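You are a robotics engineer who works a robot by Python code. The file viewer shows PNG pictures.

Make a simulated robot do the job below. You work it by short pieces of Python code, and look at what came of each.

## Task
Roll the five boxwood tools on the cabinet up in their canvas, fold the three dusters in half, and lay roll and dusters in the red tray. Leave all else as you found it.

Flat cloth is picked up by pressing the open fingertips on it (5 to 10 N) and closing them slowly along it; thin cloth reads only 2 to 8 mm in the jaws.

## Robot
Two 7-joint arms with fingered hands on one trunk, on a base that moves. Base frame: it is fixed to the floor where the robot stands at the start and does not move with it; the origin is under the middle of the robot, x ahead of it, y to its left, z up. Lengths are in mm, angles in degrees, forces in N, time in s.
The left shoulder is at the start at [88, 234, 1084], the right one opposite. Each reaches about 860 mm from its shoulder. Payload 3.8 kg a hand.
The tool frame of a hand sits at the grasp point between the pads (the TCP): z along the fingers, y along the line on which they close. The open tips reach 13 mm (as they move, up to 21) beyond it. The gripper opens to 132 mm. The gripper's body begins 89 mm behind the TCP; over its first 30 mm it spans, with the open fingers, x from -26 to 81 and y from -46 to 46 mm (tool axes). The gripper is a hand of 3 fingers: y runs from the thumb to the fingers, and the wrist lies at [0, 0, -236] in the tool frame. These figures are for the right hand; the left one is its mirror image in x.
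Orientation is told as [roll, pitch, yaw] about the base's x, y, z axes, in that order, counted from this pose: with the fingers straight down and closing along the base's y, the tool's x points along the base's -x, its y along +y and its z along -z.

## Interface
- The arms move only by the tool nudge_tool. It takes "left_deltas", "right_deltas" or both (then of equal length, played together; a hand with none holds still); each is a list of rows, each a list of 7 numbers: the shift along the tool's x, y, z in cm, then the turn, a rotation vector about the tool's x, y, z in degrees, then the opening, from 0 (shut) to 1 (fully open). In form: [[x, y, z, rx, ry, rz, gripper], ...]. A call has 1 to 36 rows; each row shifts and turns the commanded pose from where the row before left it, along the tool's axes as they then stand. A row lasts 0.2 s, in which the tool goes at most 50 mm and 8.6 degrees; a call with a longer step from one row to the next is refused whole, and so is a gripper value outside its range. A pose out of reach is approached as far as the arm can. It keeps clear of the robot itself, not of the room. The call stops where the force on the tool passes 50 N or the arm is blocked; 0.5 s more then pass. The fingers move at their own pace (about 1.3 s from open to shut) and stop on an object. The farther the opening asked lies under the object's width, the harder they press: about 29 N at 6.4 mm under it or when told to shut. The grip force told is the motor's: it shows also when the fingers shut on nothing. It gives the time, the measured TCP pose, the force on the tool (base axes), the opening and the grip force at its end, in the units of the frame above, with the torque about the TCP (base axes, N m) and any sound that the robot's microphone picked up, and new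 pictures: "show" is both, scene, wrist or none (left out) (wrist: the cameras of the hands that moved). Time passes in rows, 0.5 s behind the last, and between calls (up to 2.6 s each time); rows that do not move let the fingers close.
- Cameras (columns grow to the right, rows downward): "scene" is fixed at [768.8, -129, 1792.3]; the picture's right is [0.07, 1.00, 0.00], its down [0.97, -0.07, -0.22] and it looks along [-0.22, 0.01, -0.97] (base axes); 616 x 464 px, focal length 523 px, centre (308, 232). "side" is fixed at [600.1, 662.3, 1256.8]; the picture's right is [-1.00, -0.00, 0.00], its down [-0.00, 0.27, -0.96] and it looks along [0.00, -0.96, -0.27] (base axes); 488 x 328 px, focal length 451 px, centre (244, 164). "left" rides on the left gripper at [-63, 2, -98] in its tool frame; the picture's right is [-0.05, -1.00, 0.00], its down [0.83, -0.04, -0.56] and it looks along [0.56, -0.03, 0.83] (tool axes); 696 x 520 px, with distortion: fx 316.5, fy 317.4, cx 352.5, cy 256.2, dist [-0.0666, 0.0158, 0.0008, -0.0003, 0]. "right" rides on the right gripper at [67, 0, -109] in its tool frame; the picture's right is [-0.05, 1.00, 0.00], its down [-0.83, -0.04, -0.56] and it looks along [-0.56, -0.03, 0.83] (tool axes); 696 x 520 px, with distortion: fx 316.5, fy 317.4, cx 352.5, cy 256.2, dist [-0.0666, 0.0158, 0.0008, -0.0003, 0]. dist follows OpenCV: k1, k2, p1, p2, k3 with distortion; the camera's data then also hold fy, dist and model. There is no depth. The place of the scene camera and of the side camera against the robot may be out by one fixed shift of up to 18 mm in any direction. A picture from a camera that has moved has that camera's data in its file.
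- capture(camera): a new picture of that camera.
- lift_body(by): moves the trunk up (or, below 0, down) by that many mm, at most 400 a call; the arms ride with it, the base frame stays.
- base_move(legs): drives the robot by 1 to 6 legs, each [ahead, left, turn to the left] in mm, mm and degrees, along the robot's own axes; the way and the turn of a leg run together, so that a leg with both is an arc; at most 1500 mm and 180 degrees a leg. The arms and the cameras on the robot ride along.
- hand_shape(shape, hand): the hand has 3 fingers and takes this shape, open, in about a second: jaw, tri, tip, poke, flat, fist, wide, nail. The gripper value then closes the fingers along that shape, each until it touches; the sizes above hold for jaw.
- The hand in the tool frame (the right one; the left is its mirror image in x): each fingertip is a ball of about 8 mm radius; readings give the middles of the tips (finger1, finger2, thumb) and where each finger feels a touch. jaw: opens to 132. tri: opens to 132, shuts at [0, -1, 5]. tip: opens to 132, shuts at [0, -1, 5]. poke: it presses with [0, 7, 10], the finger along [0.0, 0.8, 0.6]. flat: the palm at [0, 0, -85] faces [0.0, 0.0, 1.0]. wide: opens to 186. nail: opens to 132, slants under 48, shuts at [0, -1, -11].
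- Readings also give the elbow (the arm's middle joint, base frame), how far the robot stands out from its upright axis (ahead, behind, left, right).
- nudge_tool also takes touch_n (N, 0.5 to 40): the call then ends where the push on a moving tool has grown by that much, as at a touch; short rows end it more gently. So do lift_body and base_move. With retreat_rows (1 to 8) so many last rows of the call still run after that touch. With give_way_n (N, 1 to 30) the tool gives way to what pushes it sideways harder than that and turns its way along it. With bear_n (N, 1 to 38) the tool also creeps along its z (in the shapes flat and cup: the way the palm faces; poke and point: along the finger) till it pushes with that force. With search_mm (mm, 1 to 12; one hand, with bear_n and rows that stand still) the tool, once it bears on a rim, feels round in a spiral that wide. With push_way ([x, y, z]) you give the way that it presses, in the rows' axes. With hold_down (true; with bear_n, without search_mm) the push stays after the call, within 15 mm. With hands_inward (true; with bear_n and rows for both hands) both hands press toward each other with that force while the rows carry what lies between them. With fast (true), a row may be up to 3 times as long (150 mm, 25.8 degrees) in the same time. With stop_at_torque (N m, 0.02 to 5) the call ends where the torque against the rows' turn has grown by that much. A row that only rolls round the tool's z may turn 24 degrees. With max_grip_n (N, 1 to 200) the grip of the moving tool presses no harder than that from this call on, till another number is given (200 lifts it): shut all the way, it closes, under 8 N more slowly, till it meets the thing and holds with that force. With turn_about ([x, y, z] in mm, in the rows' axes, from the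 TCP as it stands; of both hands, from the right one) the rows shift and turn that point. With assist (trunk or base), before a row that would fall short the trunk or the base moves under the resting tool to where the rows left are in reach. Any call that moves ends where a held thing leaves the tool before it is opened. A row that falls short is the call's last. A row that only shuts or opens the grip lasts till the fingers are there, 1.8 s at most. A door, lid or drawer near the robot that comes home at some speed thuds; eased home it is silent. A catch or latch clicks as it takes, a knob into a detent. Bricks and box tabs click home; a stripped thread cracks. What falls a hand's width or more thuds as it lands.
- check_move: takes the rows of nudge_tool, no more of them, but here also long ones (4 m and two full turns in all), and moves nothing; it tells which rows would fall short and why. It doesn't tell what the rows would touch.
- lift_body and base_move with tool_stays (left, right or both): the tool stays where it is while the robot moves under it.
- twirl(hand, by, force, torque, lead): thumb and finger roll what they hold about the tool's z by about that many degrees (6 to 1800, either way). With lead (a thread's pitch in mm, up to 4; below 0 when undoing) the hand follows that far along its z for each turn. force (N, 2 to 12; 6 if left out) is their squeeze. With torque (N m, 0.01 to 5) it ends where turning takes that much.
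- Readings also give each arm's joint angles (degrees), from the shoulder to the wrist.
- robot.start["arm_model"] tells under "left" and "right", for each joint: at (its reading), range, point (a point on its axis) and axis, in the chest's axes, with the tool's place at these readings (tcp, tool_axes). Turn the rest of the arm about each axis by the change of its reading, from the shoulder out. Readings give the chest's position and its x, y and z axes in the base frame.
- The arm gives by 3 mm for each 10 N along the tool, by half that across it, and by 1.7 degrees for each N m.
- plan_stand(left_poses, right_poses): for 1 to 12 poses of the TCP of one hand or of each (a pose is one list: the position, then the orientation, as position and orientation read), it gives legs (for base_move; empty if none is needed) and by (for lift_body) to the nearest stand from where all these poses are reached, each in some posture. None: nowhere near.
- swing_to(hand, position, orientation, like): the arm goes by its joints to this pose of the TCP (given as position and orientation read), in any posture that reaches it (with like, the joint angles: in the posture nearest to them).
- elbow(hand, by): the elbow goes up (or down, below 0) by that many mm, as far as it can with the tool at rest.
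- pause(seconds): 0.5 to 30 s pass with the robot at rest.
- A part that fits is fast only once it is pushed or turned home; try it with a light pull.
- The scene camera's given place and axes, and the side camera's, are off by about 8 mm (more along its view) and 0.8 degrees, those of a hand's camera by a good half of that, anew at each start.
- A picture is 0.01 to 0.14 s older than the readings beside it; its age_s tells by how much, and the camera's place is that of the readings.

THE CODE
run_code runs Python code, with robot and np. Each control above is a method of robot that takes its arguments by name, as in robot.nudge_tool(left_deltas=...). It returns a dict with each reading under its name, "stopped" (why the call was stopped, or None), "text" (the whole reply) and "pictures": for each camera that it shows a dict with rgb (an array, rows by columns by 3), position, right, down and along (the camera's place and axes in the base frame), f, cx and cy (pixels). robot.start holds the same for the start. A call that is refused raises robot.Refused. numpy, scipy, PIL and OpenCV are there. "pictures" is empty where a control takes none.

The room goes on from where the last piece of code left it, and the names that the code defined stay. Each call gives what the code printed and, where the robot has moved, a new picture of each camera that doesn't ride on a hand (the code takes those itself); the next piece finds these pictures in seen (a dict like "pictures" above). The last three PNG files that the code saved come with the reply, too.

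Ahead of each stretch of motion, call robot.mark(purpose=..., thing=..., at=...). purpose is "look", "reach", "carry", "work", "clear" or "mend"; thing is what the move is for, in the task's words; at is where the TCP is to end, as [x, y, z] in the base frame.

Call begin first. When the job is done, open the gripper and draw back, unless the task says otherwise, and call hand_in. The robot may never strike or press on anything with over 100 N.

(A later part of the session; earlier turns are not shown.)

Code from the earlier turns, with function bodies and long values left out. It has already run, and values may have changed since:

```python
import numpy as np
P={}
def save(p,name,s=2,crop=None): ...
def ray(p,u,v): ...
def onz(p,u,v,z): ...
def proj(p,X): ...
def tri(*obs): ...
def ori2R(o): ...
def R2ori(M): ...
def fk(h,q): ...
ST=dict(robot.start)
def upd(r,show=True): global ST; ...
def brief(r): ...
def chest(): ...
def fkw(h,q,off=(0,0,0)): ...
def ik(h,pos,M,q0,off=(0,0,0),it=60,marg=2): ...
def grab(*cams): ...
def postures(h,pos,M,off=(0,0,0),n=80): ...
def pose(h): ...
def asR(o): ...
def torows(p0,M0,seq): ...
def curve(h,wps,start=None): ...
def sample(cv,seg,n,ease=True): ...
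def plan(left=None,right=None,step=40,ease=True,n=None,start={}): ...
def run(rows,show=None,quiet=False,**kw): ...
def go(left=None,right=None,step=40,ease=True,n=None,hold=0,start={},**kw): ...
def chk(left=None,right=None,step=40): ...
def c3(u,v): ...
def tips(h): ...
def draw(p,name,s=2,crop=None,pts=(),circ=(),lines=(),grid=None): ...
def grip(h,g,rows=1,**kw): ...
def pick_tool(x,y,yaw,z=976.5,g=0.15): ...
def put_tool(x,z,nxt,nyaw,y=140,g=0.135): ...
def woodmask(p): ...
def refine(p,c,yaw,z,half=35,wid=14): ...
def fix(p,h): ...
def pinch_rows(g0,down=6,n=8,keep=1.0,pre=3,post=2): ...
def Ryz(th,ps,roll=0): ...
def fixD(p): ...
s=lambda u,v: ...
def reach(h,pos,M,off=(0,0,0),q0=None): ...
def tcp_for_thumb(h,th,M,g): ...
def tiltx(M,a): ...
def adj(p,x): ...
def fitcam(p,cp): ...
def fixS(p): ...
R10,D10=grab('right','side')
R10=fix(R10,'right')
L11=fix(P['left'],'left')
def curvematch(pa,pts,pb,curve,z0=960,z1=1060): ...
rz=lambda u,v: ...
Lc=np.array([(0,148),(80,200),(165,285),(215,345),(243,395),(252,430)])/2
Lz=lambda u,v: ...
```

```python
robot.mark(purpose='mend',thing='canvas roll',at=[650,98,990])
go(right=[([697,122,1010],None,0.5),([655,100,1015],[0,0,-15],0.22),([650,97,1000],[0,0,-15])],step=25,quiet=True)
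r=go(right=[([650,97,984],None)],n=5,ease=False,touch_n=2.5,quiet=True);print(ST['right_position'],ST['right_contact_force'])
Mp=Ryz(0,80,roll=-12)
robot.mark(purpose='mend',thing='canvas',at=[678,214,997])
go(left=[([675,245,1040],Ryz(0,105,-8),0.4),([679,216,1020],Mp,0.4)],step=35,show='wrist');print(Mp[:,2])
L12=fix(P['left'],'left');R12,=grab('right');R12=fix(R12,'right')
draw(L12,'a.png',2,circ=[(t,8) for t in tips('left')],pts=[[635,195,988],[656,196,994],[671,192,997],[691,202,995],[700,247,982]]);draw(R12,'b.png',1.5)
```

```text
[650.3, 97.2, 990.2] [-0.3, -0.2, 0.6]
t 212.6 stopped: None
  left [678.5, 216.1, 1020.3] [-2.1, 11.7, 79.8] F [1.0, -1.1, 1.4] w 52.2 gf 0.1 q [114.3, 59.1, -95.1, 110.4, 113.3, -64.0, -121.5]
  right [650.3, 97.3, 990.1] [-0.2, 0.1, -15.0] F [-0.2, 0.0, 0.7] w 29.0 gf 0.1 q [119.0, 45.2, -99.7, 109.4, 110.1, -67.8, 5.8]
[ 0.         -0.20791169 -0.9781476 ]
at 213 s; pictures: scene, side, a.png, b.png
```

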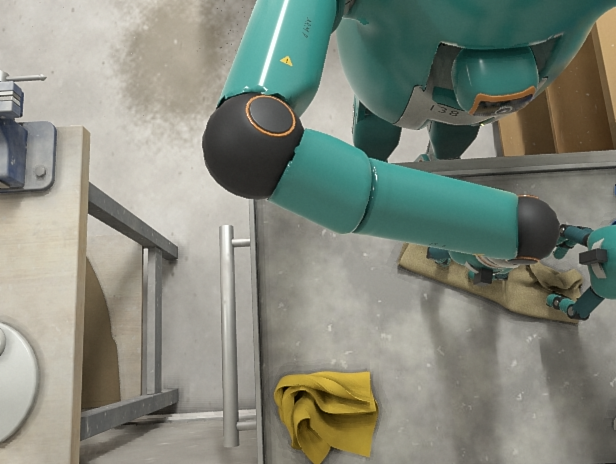

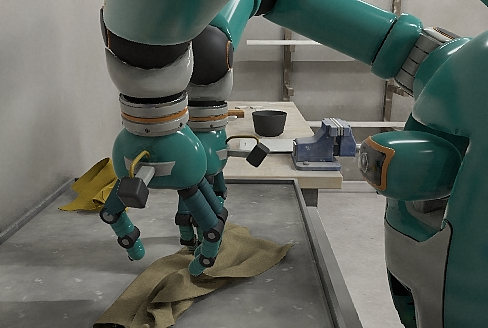

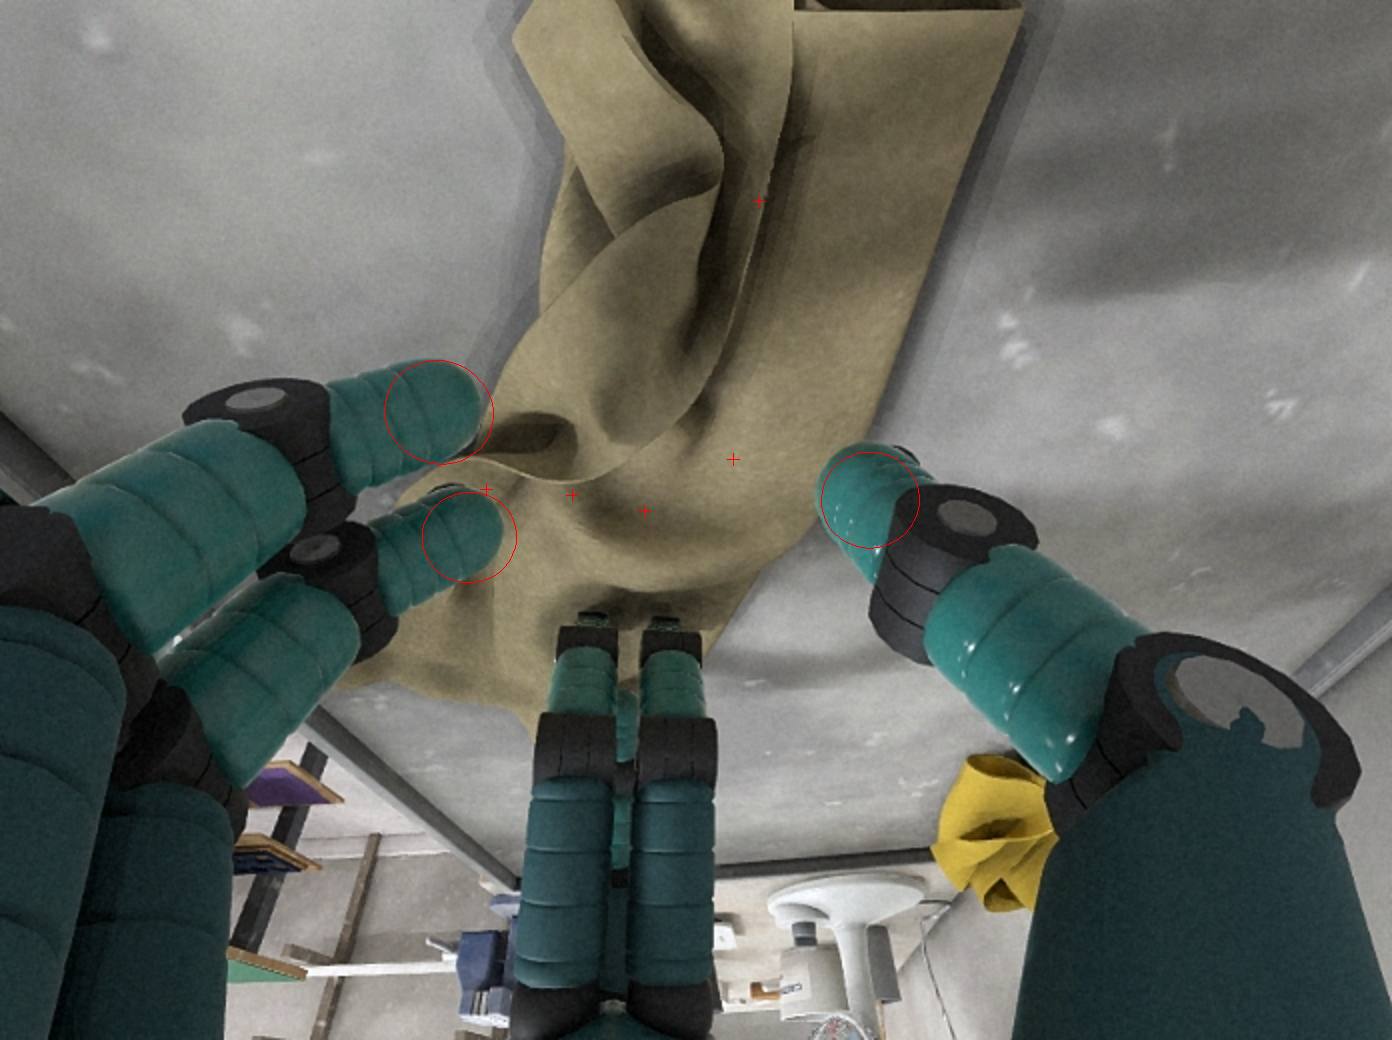

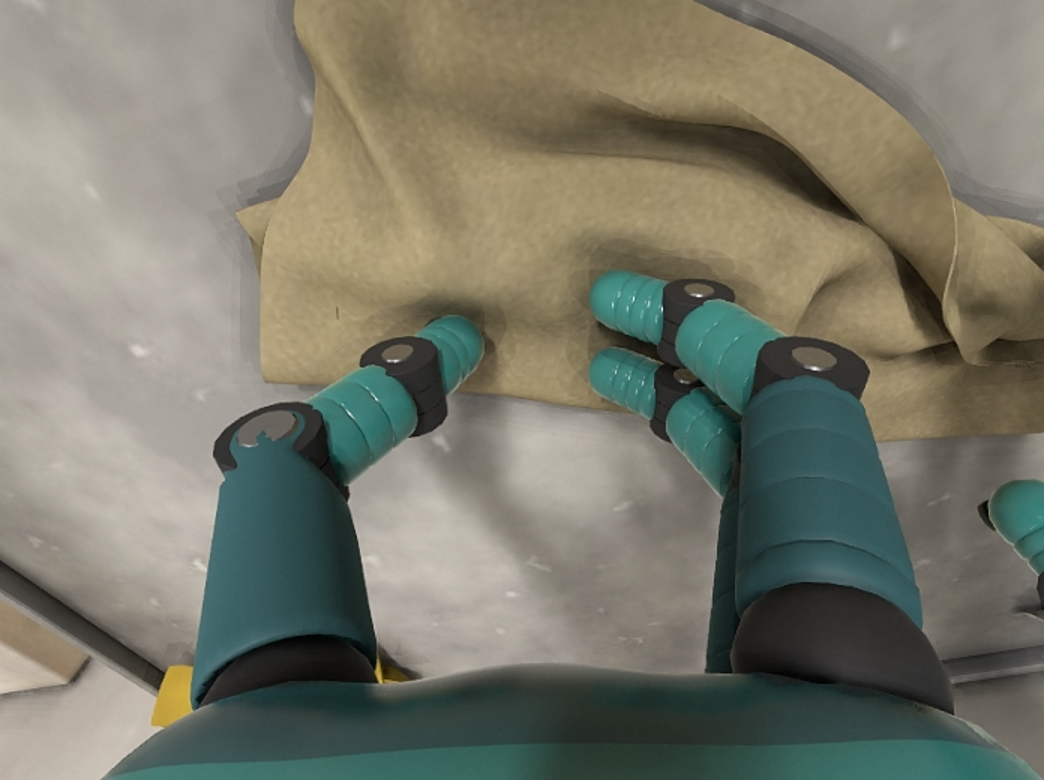

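```python
print(onz(L12,735/2,330/2,988).round(),onz(L12,520/2,340/2,986).round(),onz(L12,770/2,180/2,978).round(),onz(L12,795/2,2/2,972).round())
robot.mark(purpose='mend',thing='canvas',at=[670,224,990])
go(left=[([672,224,1005],Mp,0.42),([670,224,990],Mp)],step=12,quiet=True);print(ST['left_position'],ST['left_contact_force'])
run({'left':[[0,0,0,0,0,0,g] for g in np.linspace(0.36,0,7)]+[[0,0,0,0,0,0,0]]},max_grip_n=10,show='wrist');print(ST['left_fingertips'])
draw(fix(P['left'],'left'),'a.png',1.5)
go(left=[([660,226,1012],Mp)],step=8,show='wrist');print(ST['left_fingertips'])
draw(fix(P['left'],'left'),'b.png',1.5)
```

```text
[694. 227. 988.] [654. 229. 986.] [702. 249. 978.] [708. 272. 972.]
[670.6, 224.6, 989.3] [0.9, -1.1, 1.3]
t 217.7 stopped: None
  left [670.7, 224.4, 989.7] [-2.0, 11.7, 79.9] F [0.8, -1.1, 1.2] w 5.5 gf 9.7 q [111.3, 59.9, -96.5, 113.4, 109.1, -60.9, -119.8]
  right [650.3, 97.3, 990.0] [-0.2, 0.1, -15.0] F [-0.1, -0.2, 0.6] w 29.2 gf 0.0 q [119.0, 45.2, -99.7, 109.4, 110.1, -67.8, 5.8]
[[-12.3, 9.0, 3.2], [13.5, 7.1, 3.7], [-0.3, -5.9, 0.7]]
t 219.3 stopped: None
  left [659.4, 225.9, 1011.6] [-2.0, 11.7, 79.9] F [1.0, -1.0, 1.1] w 2.1 gf 9.7 q [114.2, 61.9, -95.7, 115.8, 111.3, -62.5, -118.9]
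  right [650.3, 97.3, 990.0] [-0.2, 0.1, -15.0] F [-0.1, -0.1, 0.5] w 29.4 gf 0.0 q [119.3, 45.3, -99.6, 109.6, 110.1, -67.8, 5.9]
[[-12.9, 7.2, 4.6], [11.7, 7.2, 4.8], [-0.4, -5.7, 1.7]]
at 219 s; pictures: scene, side, a.png, b.png
```

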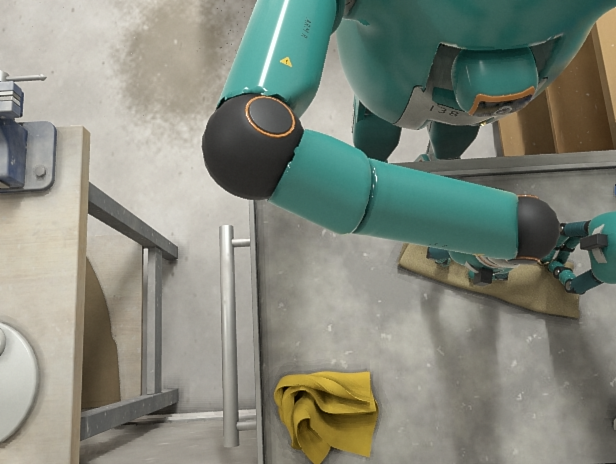

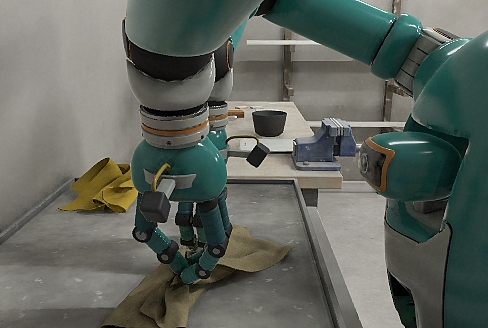

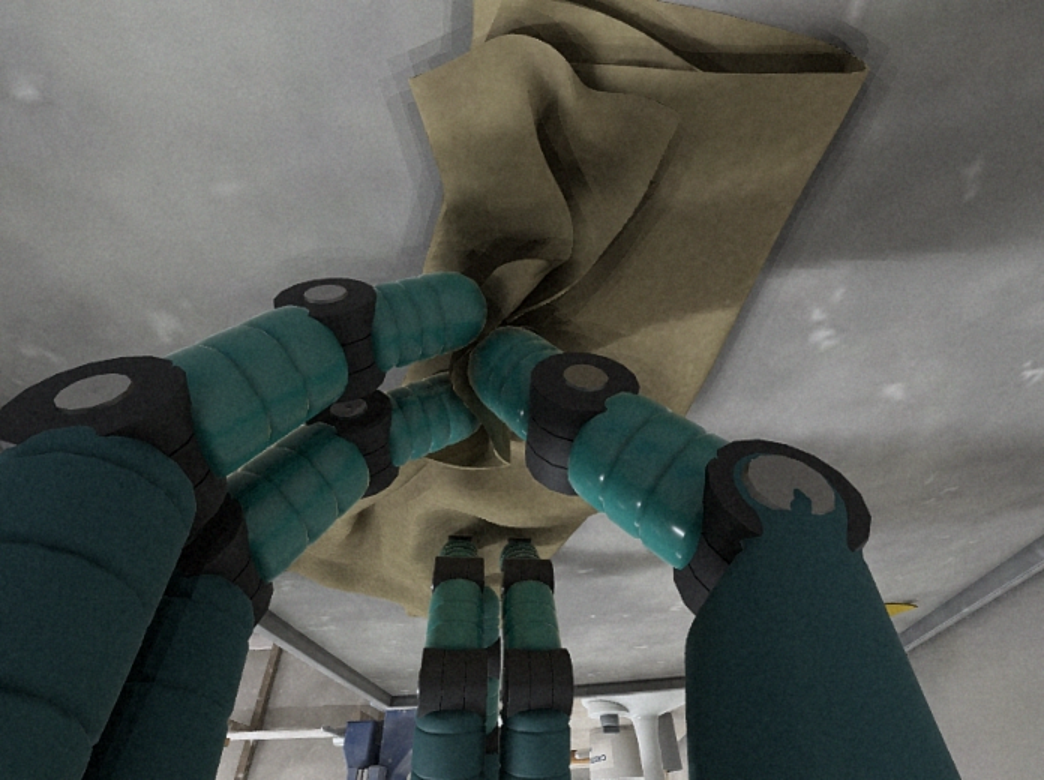

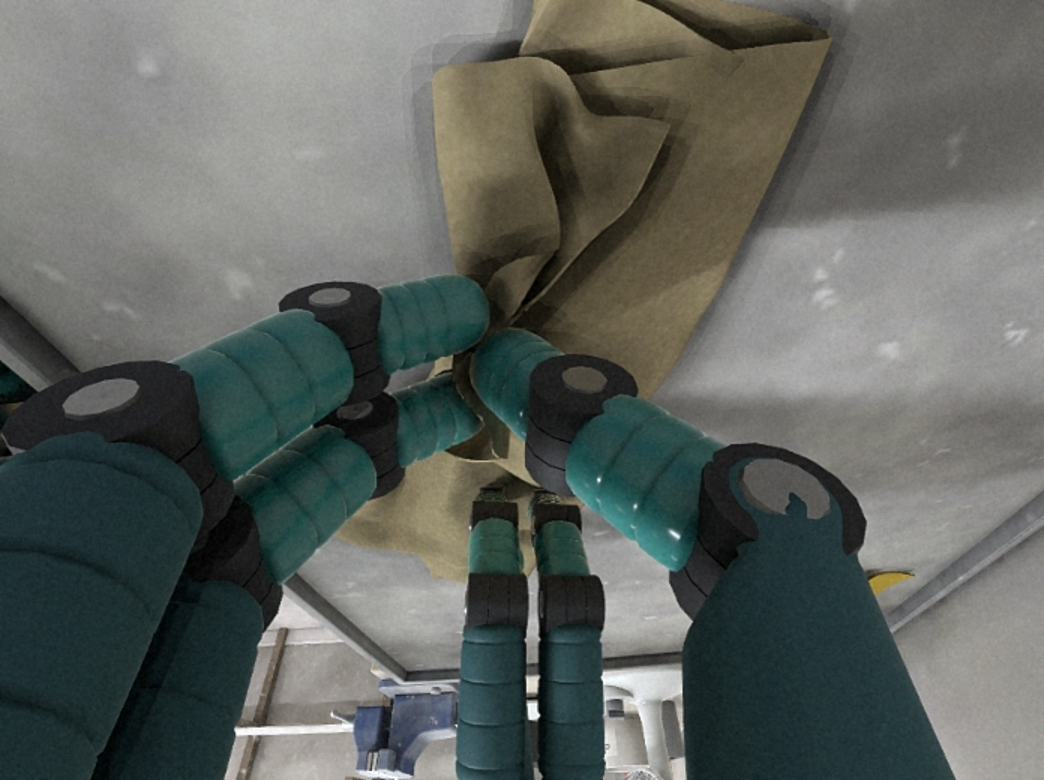

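```python
for th in(-20,-30,-40,-50):
  for ro in(0,-12,-25):
    print(th,ro,reach('left',[622,238,995],Ryz(th,80,ro)))
W=[([642,232,1012],Ryz(-18,80,-8)),([620,238,997],Ryz(-30,80,0))]
chk(left=W)
```

```text
-20 0 (np.float64(0.3), [125.0, 56.0, -105.0, 137.0, 82.0, -64.0, -82.0])
-20 -12 (np.float64(0.3), [120.0, 66.0, -104.0, 141.0, 75.0, -56.0, -82.0])
-20 -25 (np.float64(2.5), [147.0, 59.0, -145.0, 142.0, 44.0, -17.0, -51.0])
-30 0 (np.float64(1.5), [163.0, 25.0, -145.0, 142.0, 53.0, -25.0, -35.0])
-30 -12 (np.float64(19.2), [156.0, 38.0, -145.0, 142.0, 42.0, -26.0, -33.0])
-30 -25 (np.float64(31.6), [147.0, 54.0, -145.0, 142.0, 25.0, -25.0, -30.0])
-40 0 (np.float64(22.8), [168.0, 9.0, -145.0, 142.0, 39.0, -29.0, -9.0])
-40 -12 (np.float64(42.3), [157.0, 26.0, -145.0, 142.0, 31.0, -35.0, -13.0])
-40 -25 (np.float64(57.4), [146.0, 44.0, -145.0, 142.0, 16.0, -37.0, -13.0])
-50 0 (np.float64(36.9), [168.0, -3.0, -143.0, 142.0, 38.0, -40.0, 4.0])
-50 -12 (np.float64(56.1), [165.0, -1.0, -145.0, 142.0, 27.0, -44.0, 18.0])
-50 -25 (np.float64(74.2), [147.0, 21.0, -145.0, 142.0, 17.0, -57.0, 9.0])
every row is in reach
left fingertips at the last pose, as now bent (base frame): [[618.0, 251.0, 991.0], [615.0, 228.0, 988.0], [626.0, 237.0, 999.0]]
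at 219 s; pictures: scene, side
```

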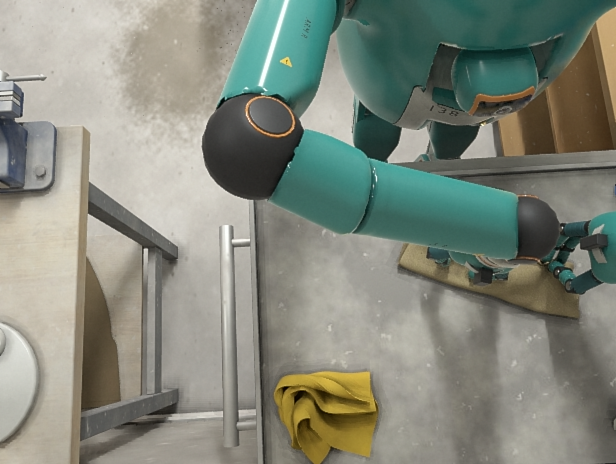

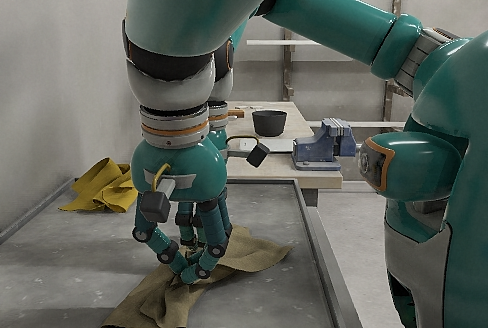

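```python
robot.mark(purpose='mend',thing='canvas',at=[622,238,997])
W=[([642,232,1012],Ryz(-16,80,-8)),([622,238,997],Ryz(-28,80,0))]
go(left=W,right=[([650.3,97.3,989.2],None),([650.3,97.3,988.8],None)],step=14,show='both');print(ST['left_fingertips'])
draw(fix(P['left'],'left'),'a.png',1.5);draw(fix(P['right'],'right'),'b.png',1.5)
```

```text
t 222.5 stopped: None
  left [622.5, 237.7, 997.3] [-28.1, -4.3, 81.1] F [1.2, -1.5, 0.9] w 1.6 gf 9.7 q [122.8, 54.8, -103.2, 142.9, 69.5, -70.4, -71.5]
  right [649.9, 97.9, 989.9] [0.0, 0.1, -14.9] F [-0.6, 0.5, 3.4] w 28.8 gf 0.1 q [119.2, 45.3, -99.6, 109.7, 109.9, -67.7, 6.0]
[[-12.9, 7.2, 4.6], [11.7, 7.2, 4.8], [-0.4, -5.7, 1.7]]
at 223 s; pictures: scene, side, a.png, b.png
```

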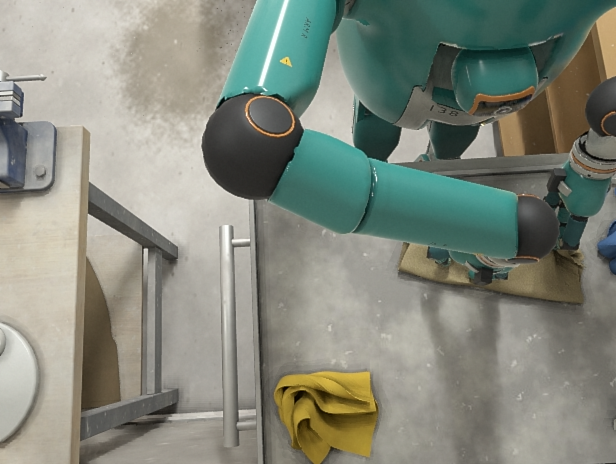

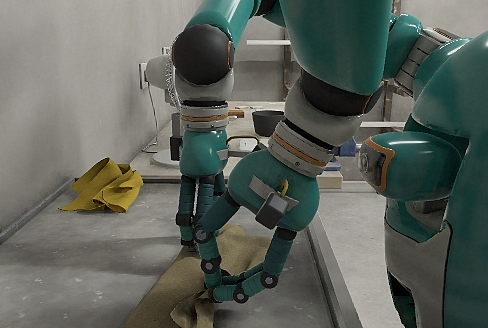

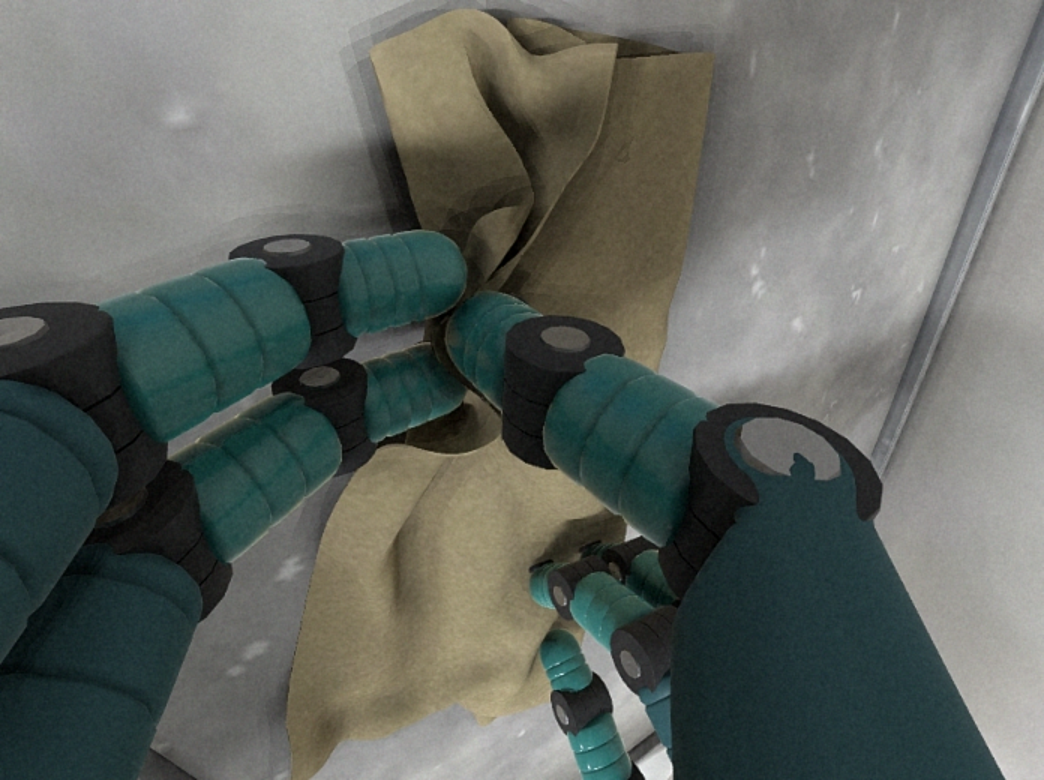

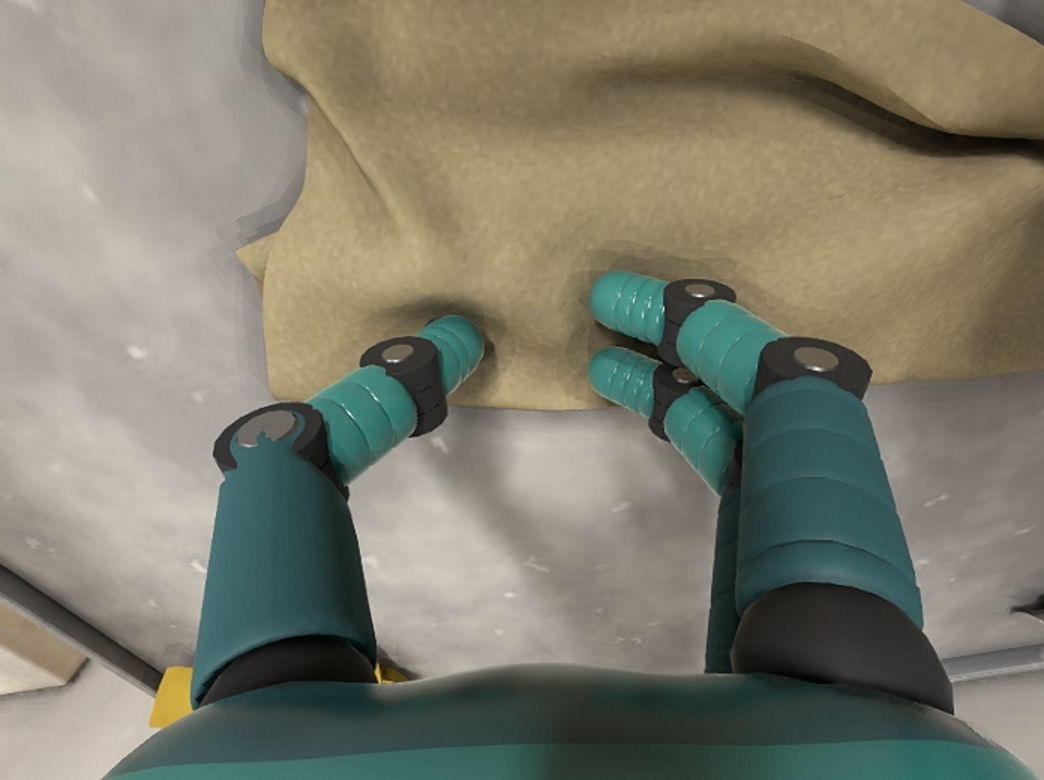

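```python
robot.mark(purpose='mend',thing='canvas',at=[560,290,985])
def T(th,M,g): return (tcp_for_thumb('left',th,M,g),M,g)
W=[T([628,238,994],Ryz(-14,80),0.2),T([618,242,988],Ryz(-2,82),0.3),T([600,254,984],Ryz(4,88),0.3),T([582,278,981],Ryz(8,95),0.3),T([572,298,982],Ryz(8,100),0.3),T([580,305,1030],Ryz(0,100),0.3)]
chk(left=W)
go(left=W,step=14,show='both')
draw(fix(P['left'],'left'),'a.png',1.5);draw(P['scene'],'c.png',4,(360,150,616,400))
D8,=grab('side');draw(fixD(D8),'b.png',7,(110,190,290,328))
```

```text
every row is in reach
left fingertips at the last pose, as now bent (base frame): [[543.0, 311.0, 1031.0], [547.0, 287.0, 1030.0], [558.0, 301.0, 1033.0]]
t 227.7 stopped: None
  left [552.0, 301.0, 1034.5] [0.0, 0.0, 100.0] F [0.4, -0.6, 0.2] w 38.6 gf 0.1 q [125.5, 73.2, -100.1, 138.1, 111.6, -70.6, -87.5]
  right [650.1, 97.6, 989.5] [-0.1, 0.1, -15.0] F [0.0, -0.3, 4.0] w 29.2 gf 0.0 q [118.8, 45.2, -99.7, 109.4, 109.9, -67.6, 5.8]
at 228 s; pictures: scene, side, a.png, c.png, b.png
```

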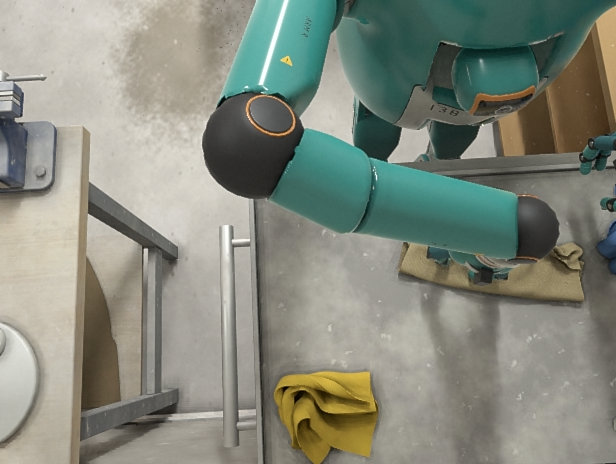

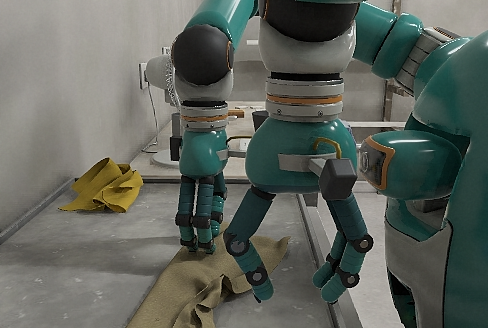

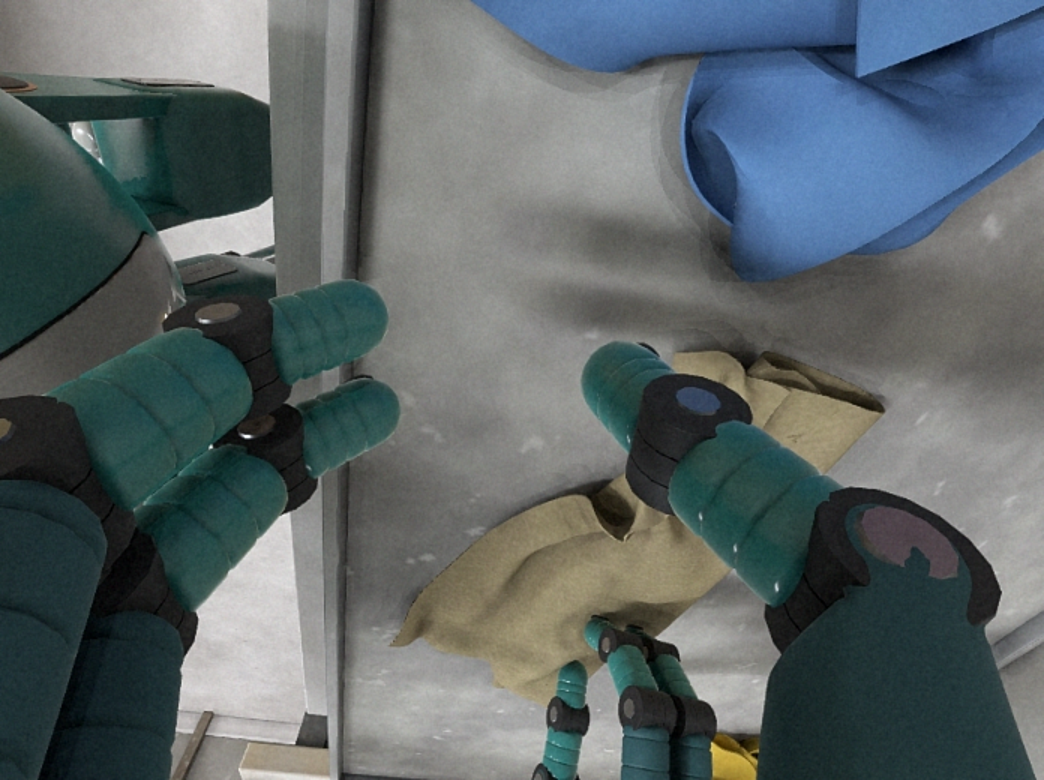

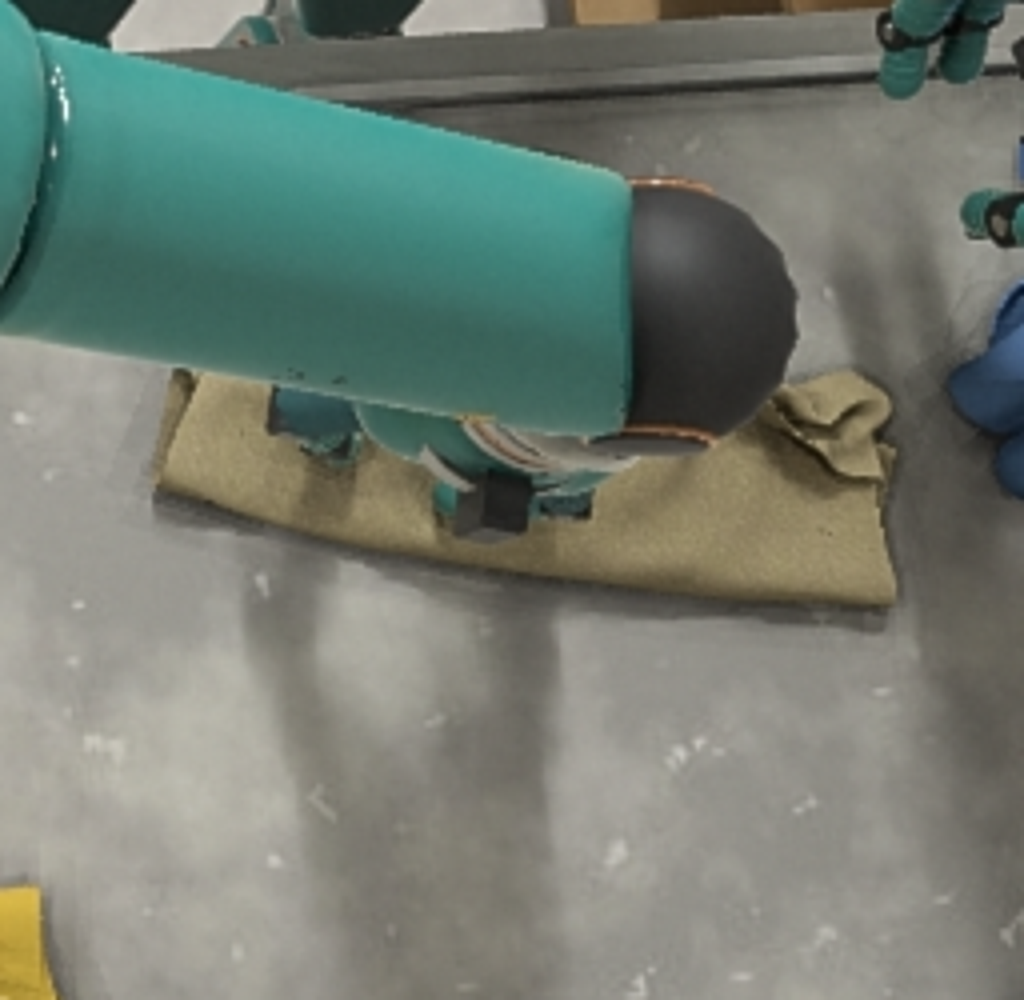

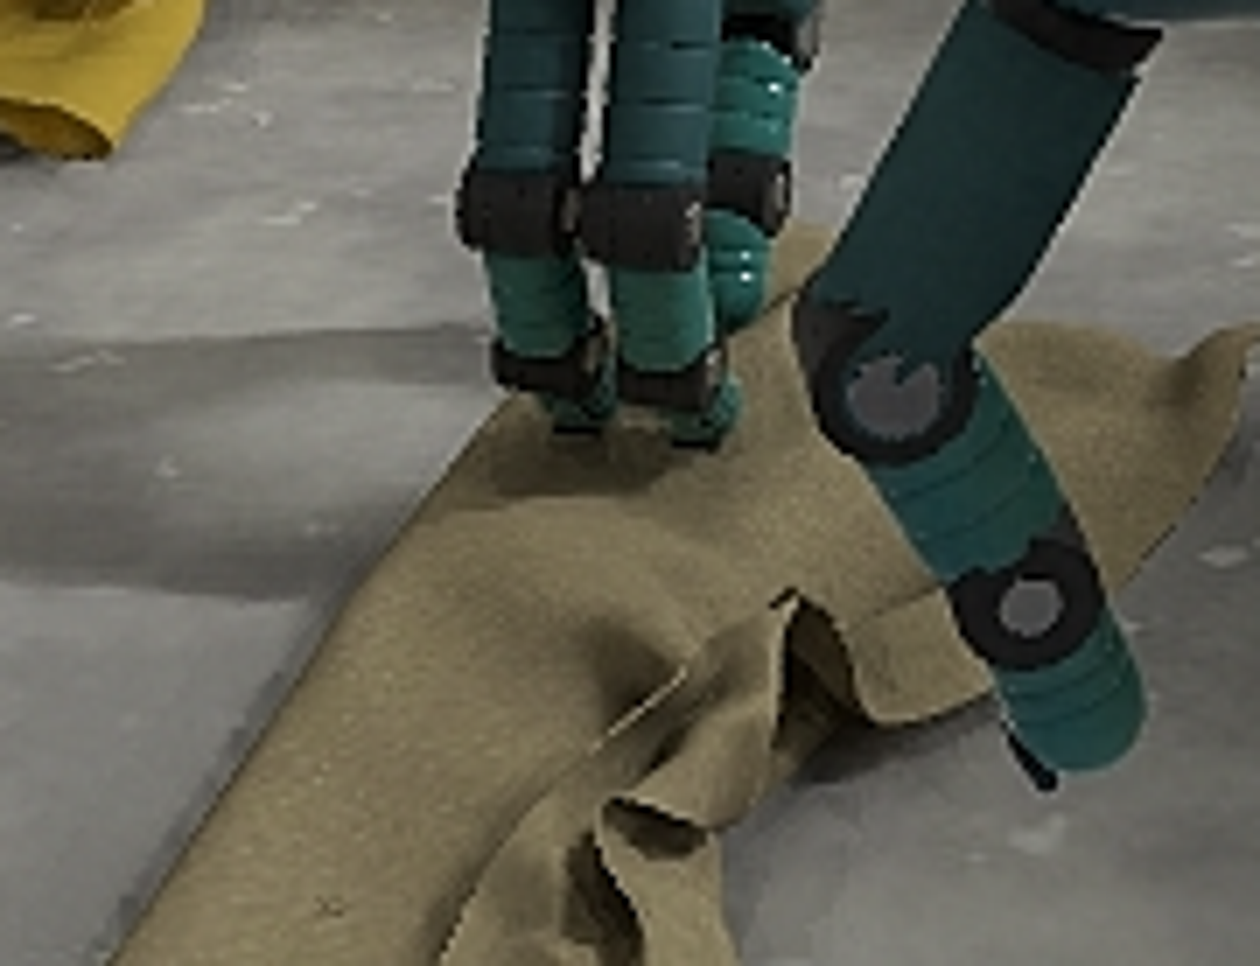

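```python
robot.mark(purpose='mend',thing='canvas',at=[652,285,1015])
go(left=[([620,290,1040],[0,0,95],0.22),([652,285,1020],[0,0,90],0.2)],step=35,show='both')
L13=fix(P['left'],'left');S13=fixS(P['scene'])
draw(L13,'a.png',3,(130,60,560,380));draw(S13,'b.png',10,(530,225,610,315))
```

```text
t 229.2 stopped: None
  left [652.0, 284.3, 1019.9] [0.4, -0.1, 89.8] F [0.7, -0.8, 0.8] w 24.8 gf 0.0 q [119.4, 63.7, -100.7, 117.0, 110.9, -71.9, -109.8]
  right [650.1, 97.6, 989.5] [-0.1, 0.1, -15.0] F [0.0, -0.1, 3.3] w 29.2 gf 0.2 q [118.9, 45.2, -99.7, 109.5, 109.9, -67.6, 5.9]
at 229 s; pictures: scene, side, a.png, b.png
```

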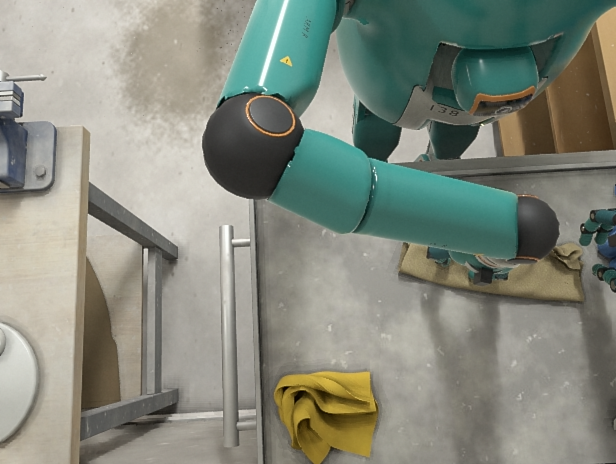

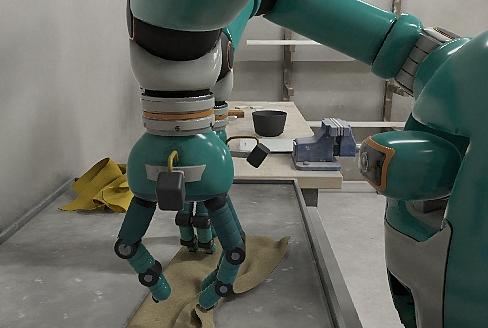

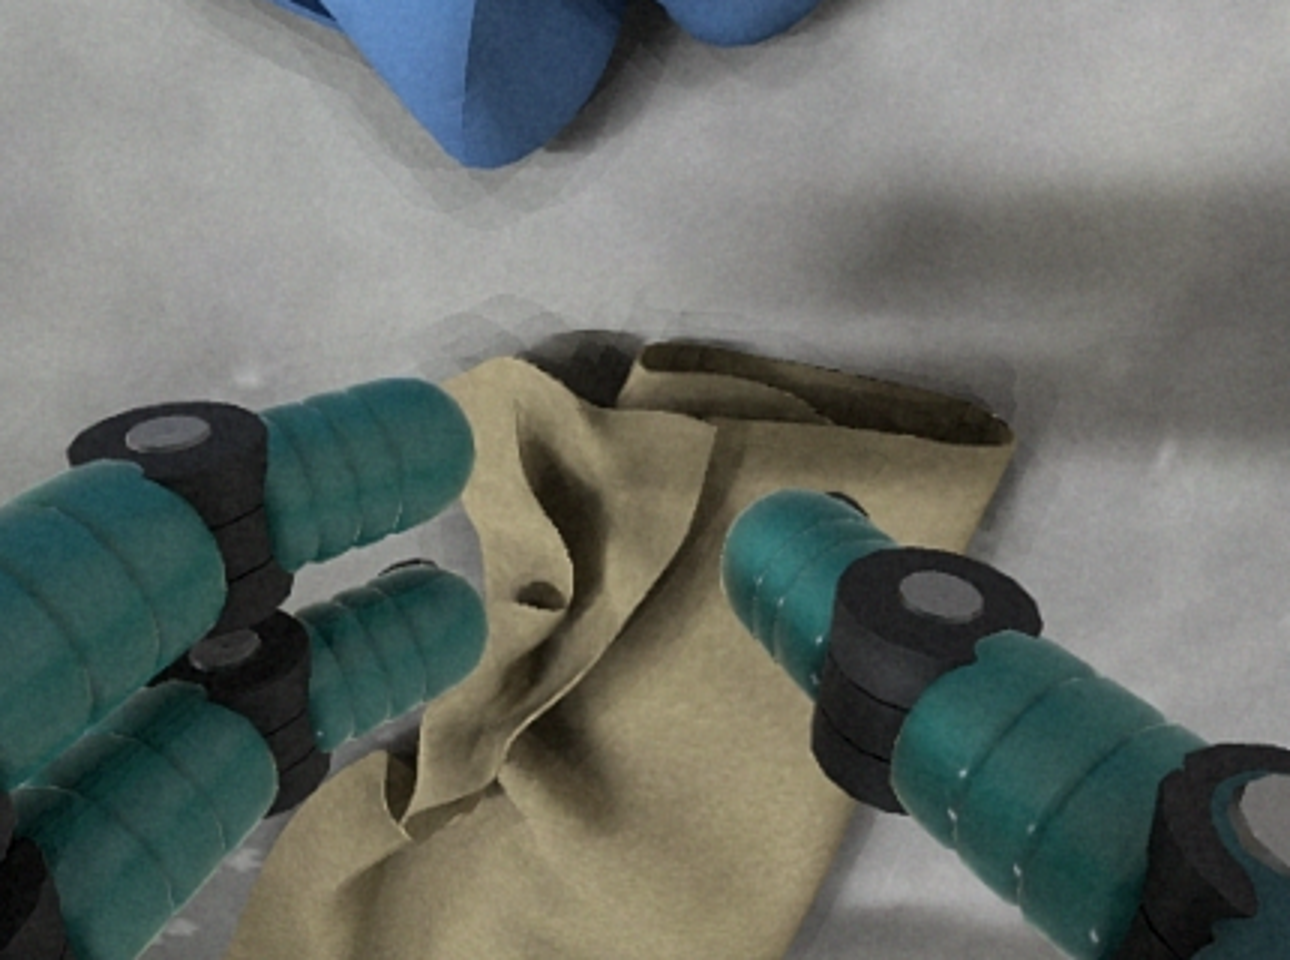

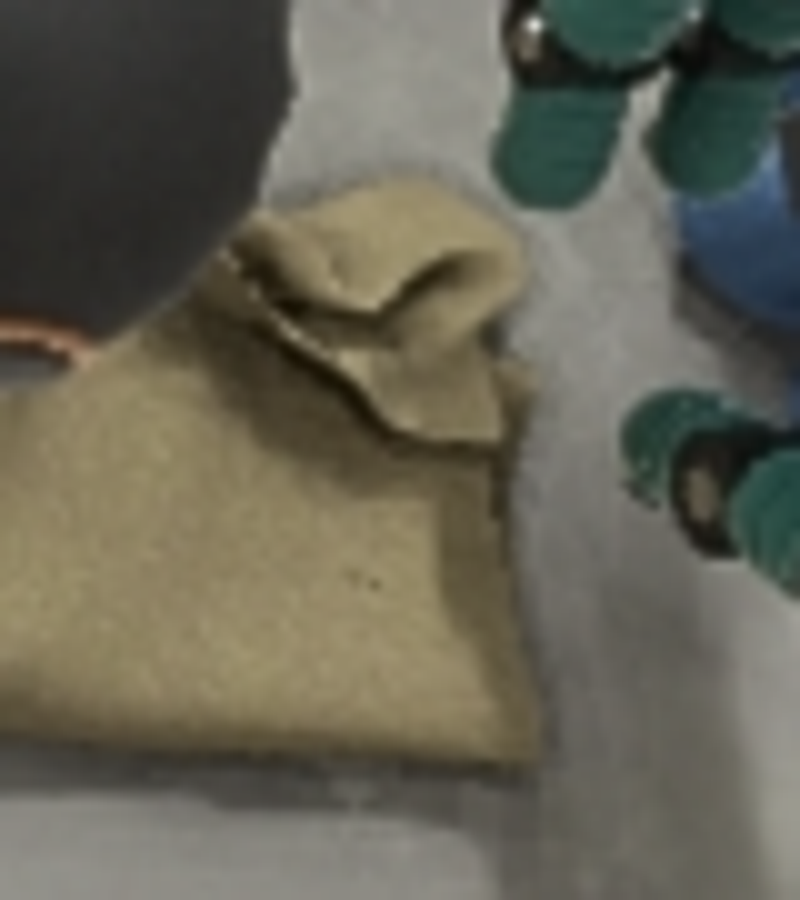

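```python
ct,err=tri((L13,130+715/3,60+425/3),(S13,530+500/10-.5,225+442/10-.5));print(ct,err)
kn,err=tri((L13,130+540/3,60+600/3),(S13,530+335/10-.5,225+262/10-.5));print(kn,err)
print(onz(L13,130+690/3,60+535/3,ct[2]).round(),onz(L13,130+590/3,60+490/3,ct[2]).round())
robot.mark(purpose='mend',thing='canvas roll',at=[662,150,988])
go(right=[([651,100,1005],None),([660,145,1008],[0,0,-8]),([661,148,998],None)],step=25,quiet=True)
r=run({'right':[[0,0,0.3,0,0,0,0.22]]*2+[[0,0,0,0,0,0,0.22]]*4},bear_n=8,hold_down=True,quiet=True);print(ST['right_position'],ST['right_contact_force'])
L14,R14=grab('left','right');L14=fix(L14,'left');draw(L14,'a.png',3,(130,60,560,380),pts=[ct]);draw(R14,'b.png',1.2)
```

```text
[665.9 282.5 971.2] [0.3, 0.3]
[639.1 256.4 982.4] [0.4, 0.4]
[663. 263. 971.] [647. 270. 971.]
[661.1, 148.1, 989.4] [-0.9, -1.2, 8.1]
at 232 s; pictures: scene, side, a.png, b.png
```

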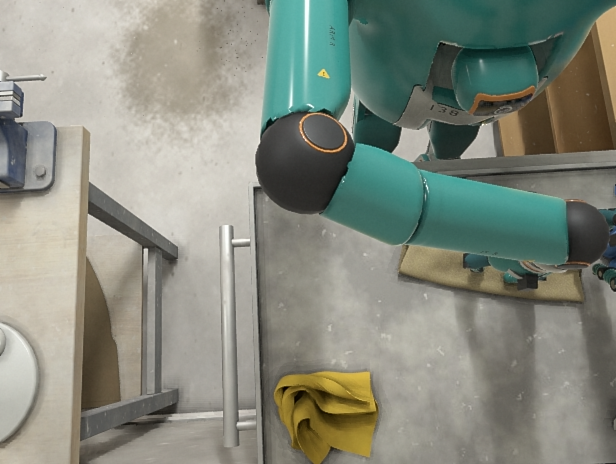

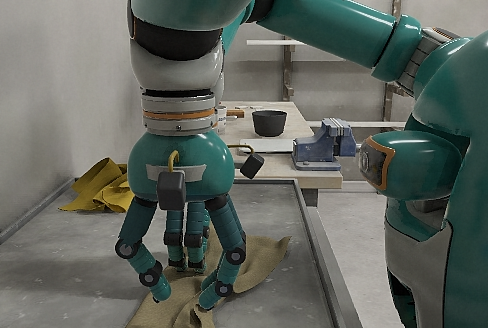

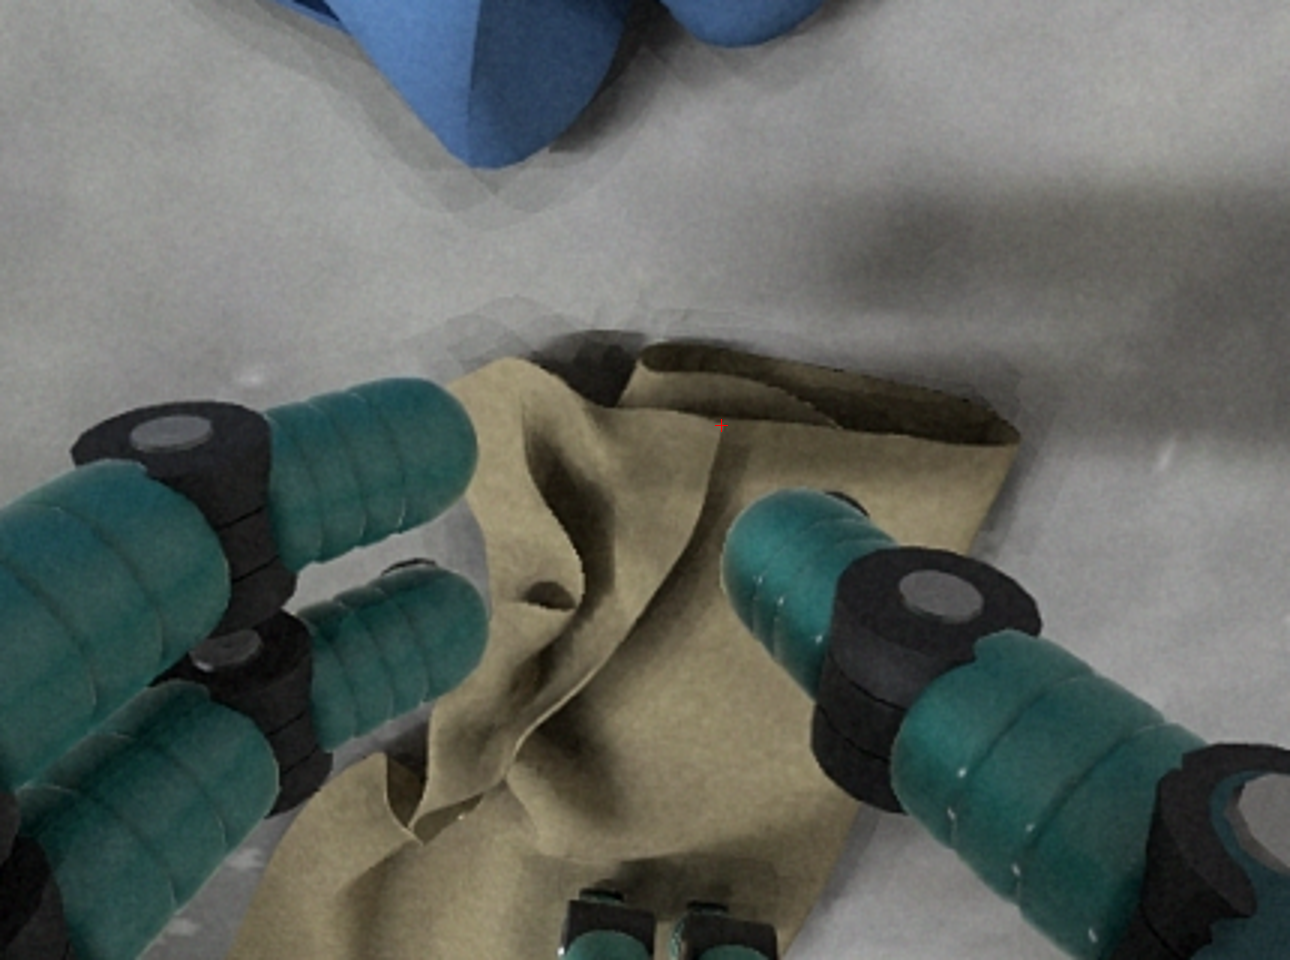

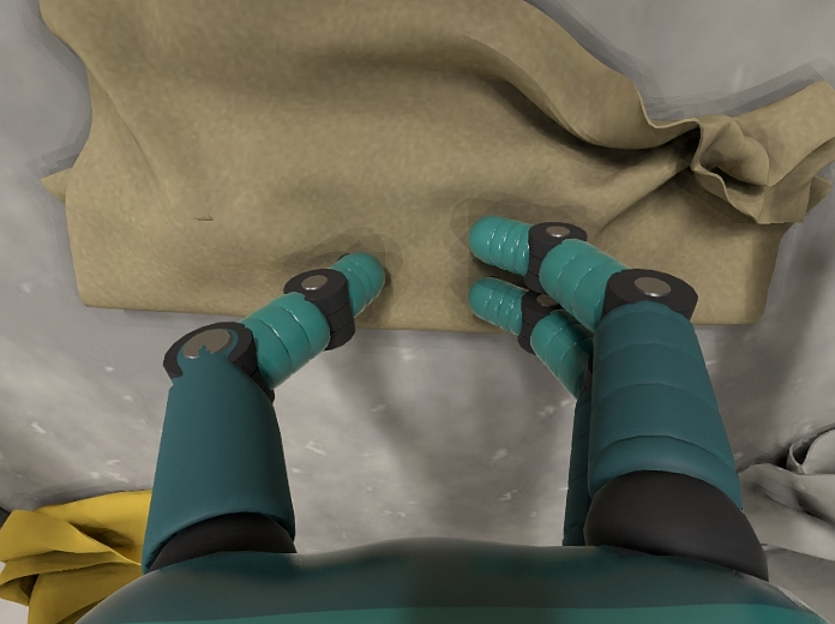

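```python
grab('scene','side','left','right')
print(pose('left'),pose('right'))
import inspect
from PIL import Image
Image.fromarray(P['left']['rgb']).resize((1392,1040),Image.LANCZOS).save('l.png')
Image.fromarray(P['side']['rgb']).resize((1464,984),Image.LANCZOS).save('d.png')
Image.fromarray(P['scene']['rgb']).resize((1232,928),Image.LANCZOS).save('s.png')
```

```text
(array([ 651.5,  284.3, 1020. ]), array([[-0.00349065, -0.99998023, -0.00522984],
       [-0.99999238,  0.00348147,  0.00176357],
       [-0.00174533,  0.00523596, -0.99998477]])) (array([661.1, 148.1, 989.4]), array([[-9.89752111e-01,  1.42628934e-01,  6.90988550e-03],
       [ 1.42625458e-01,  9.89776231e-01, -9.95729712e-04],
       [-6.98126030e-03,  0.00000000e+00, -9.99975631e-01]]))
at 232 s; pictures: l.png, d.png, s.png
```

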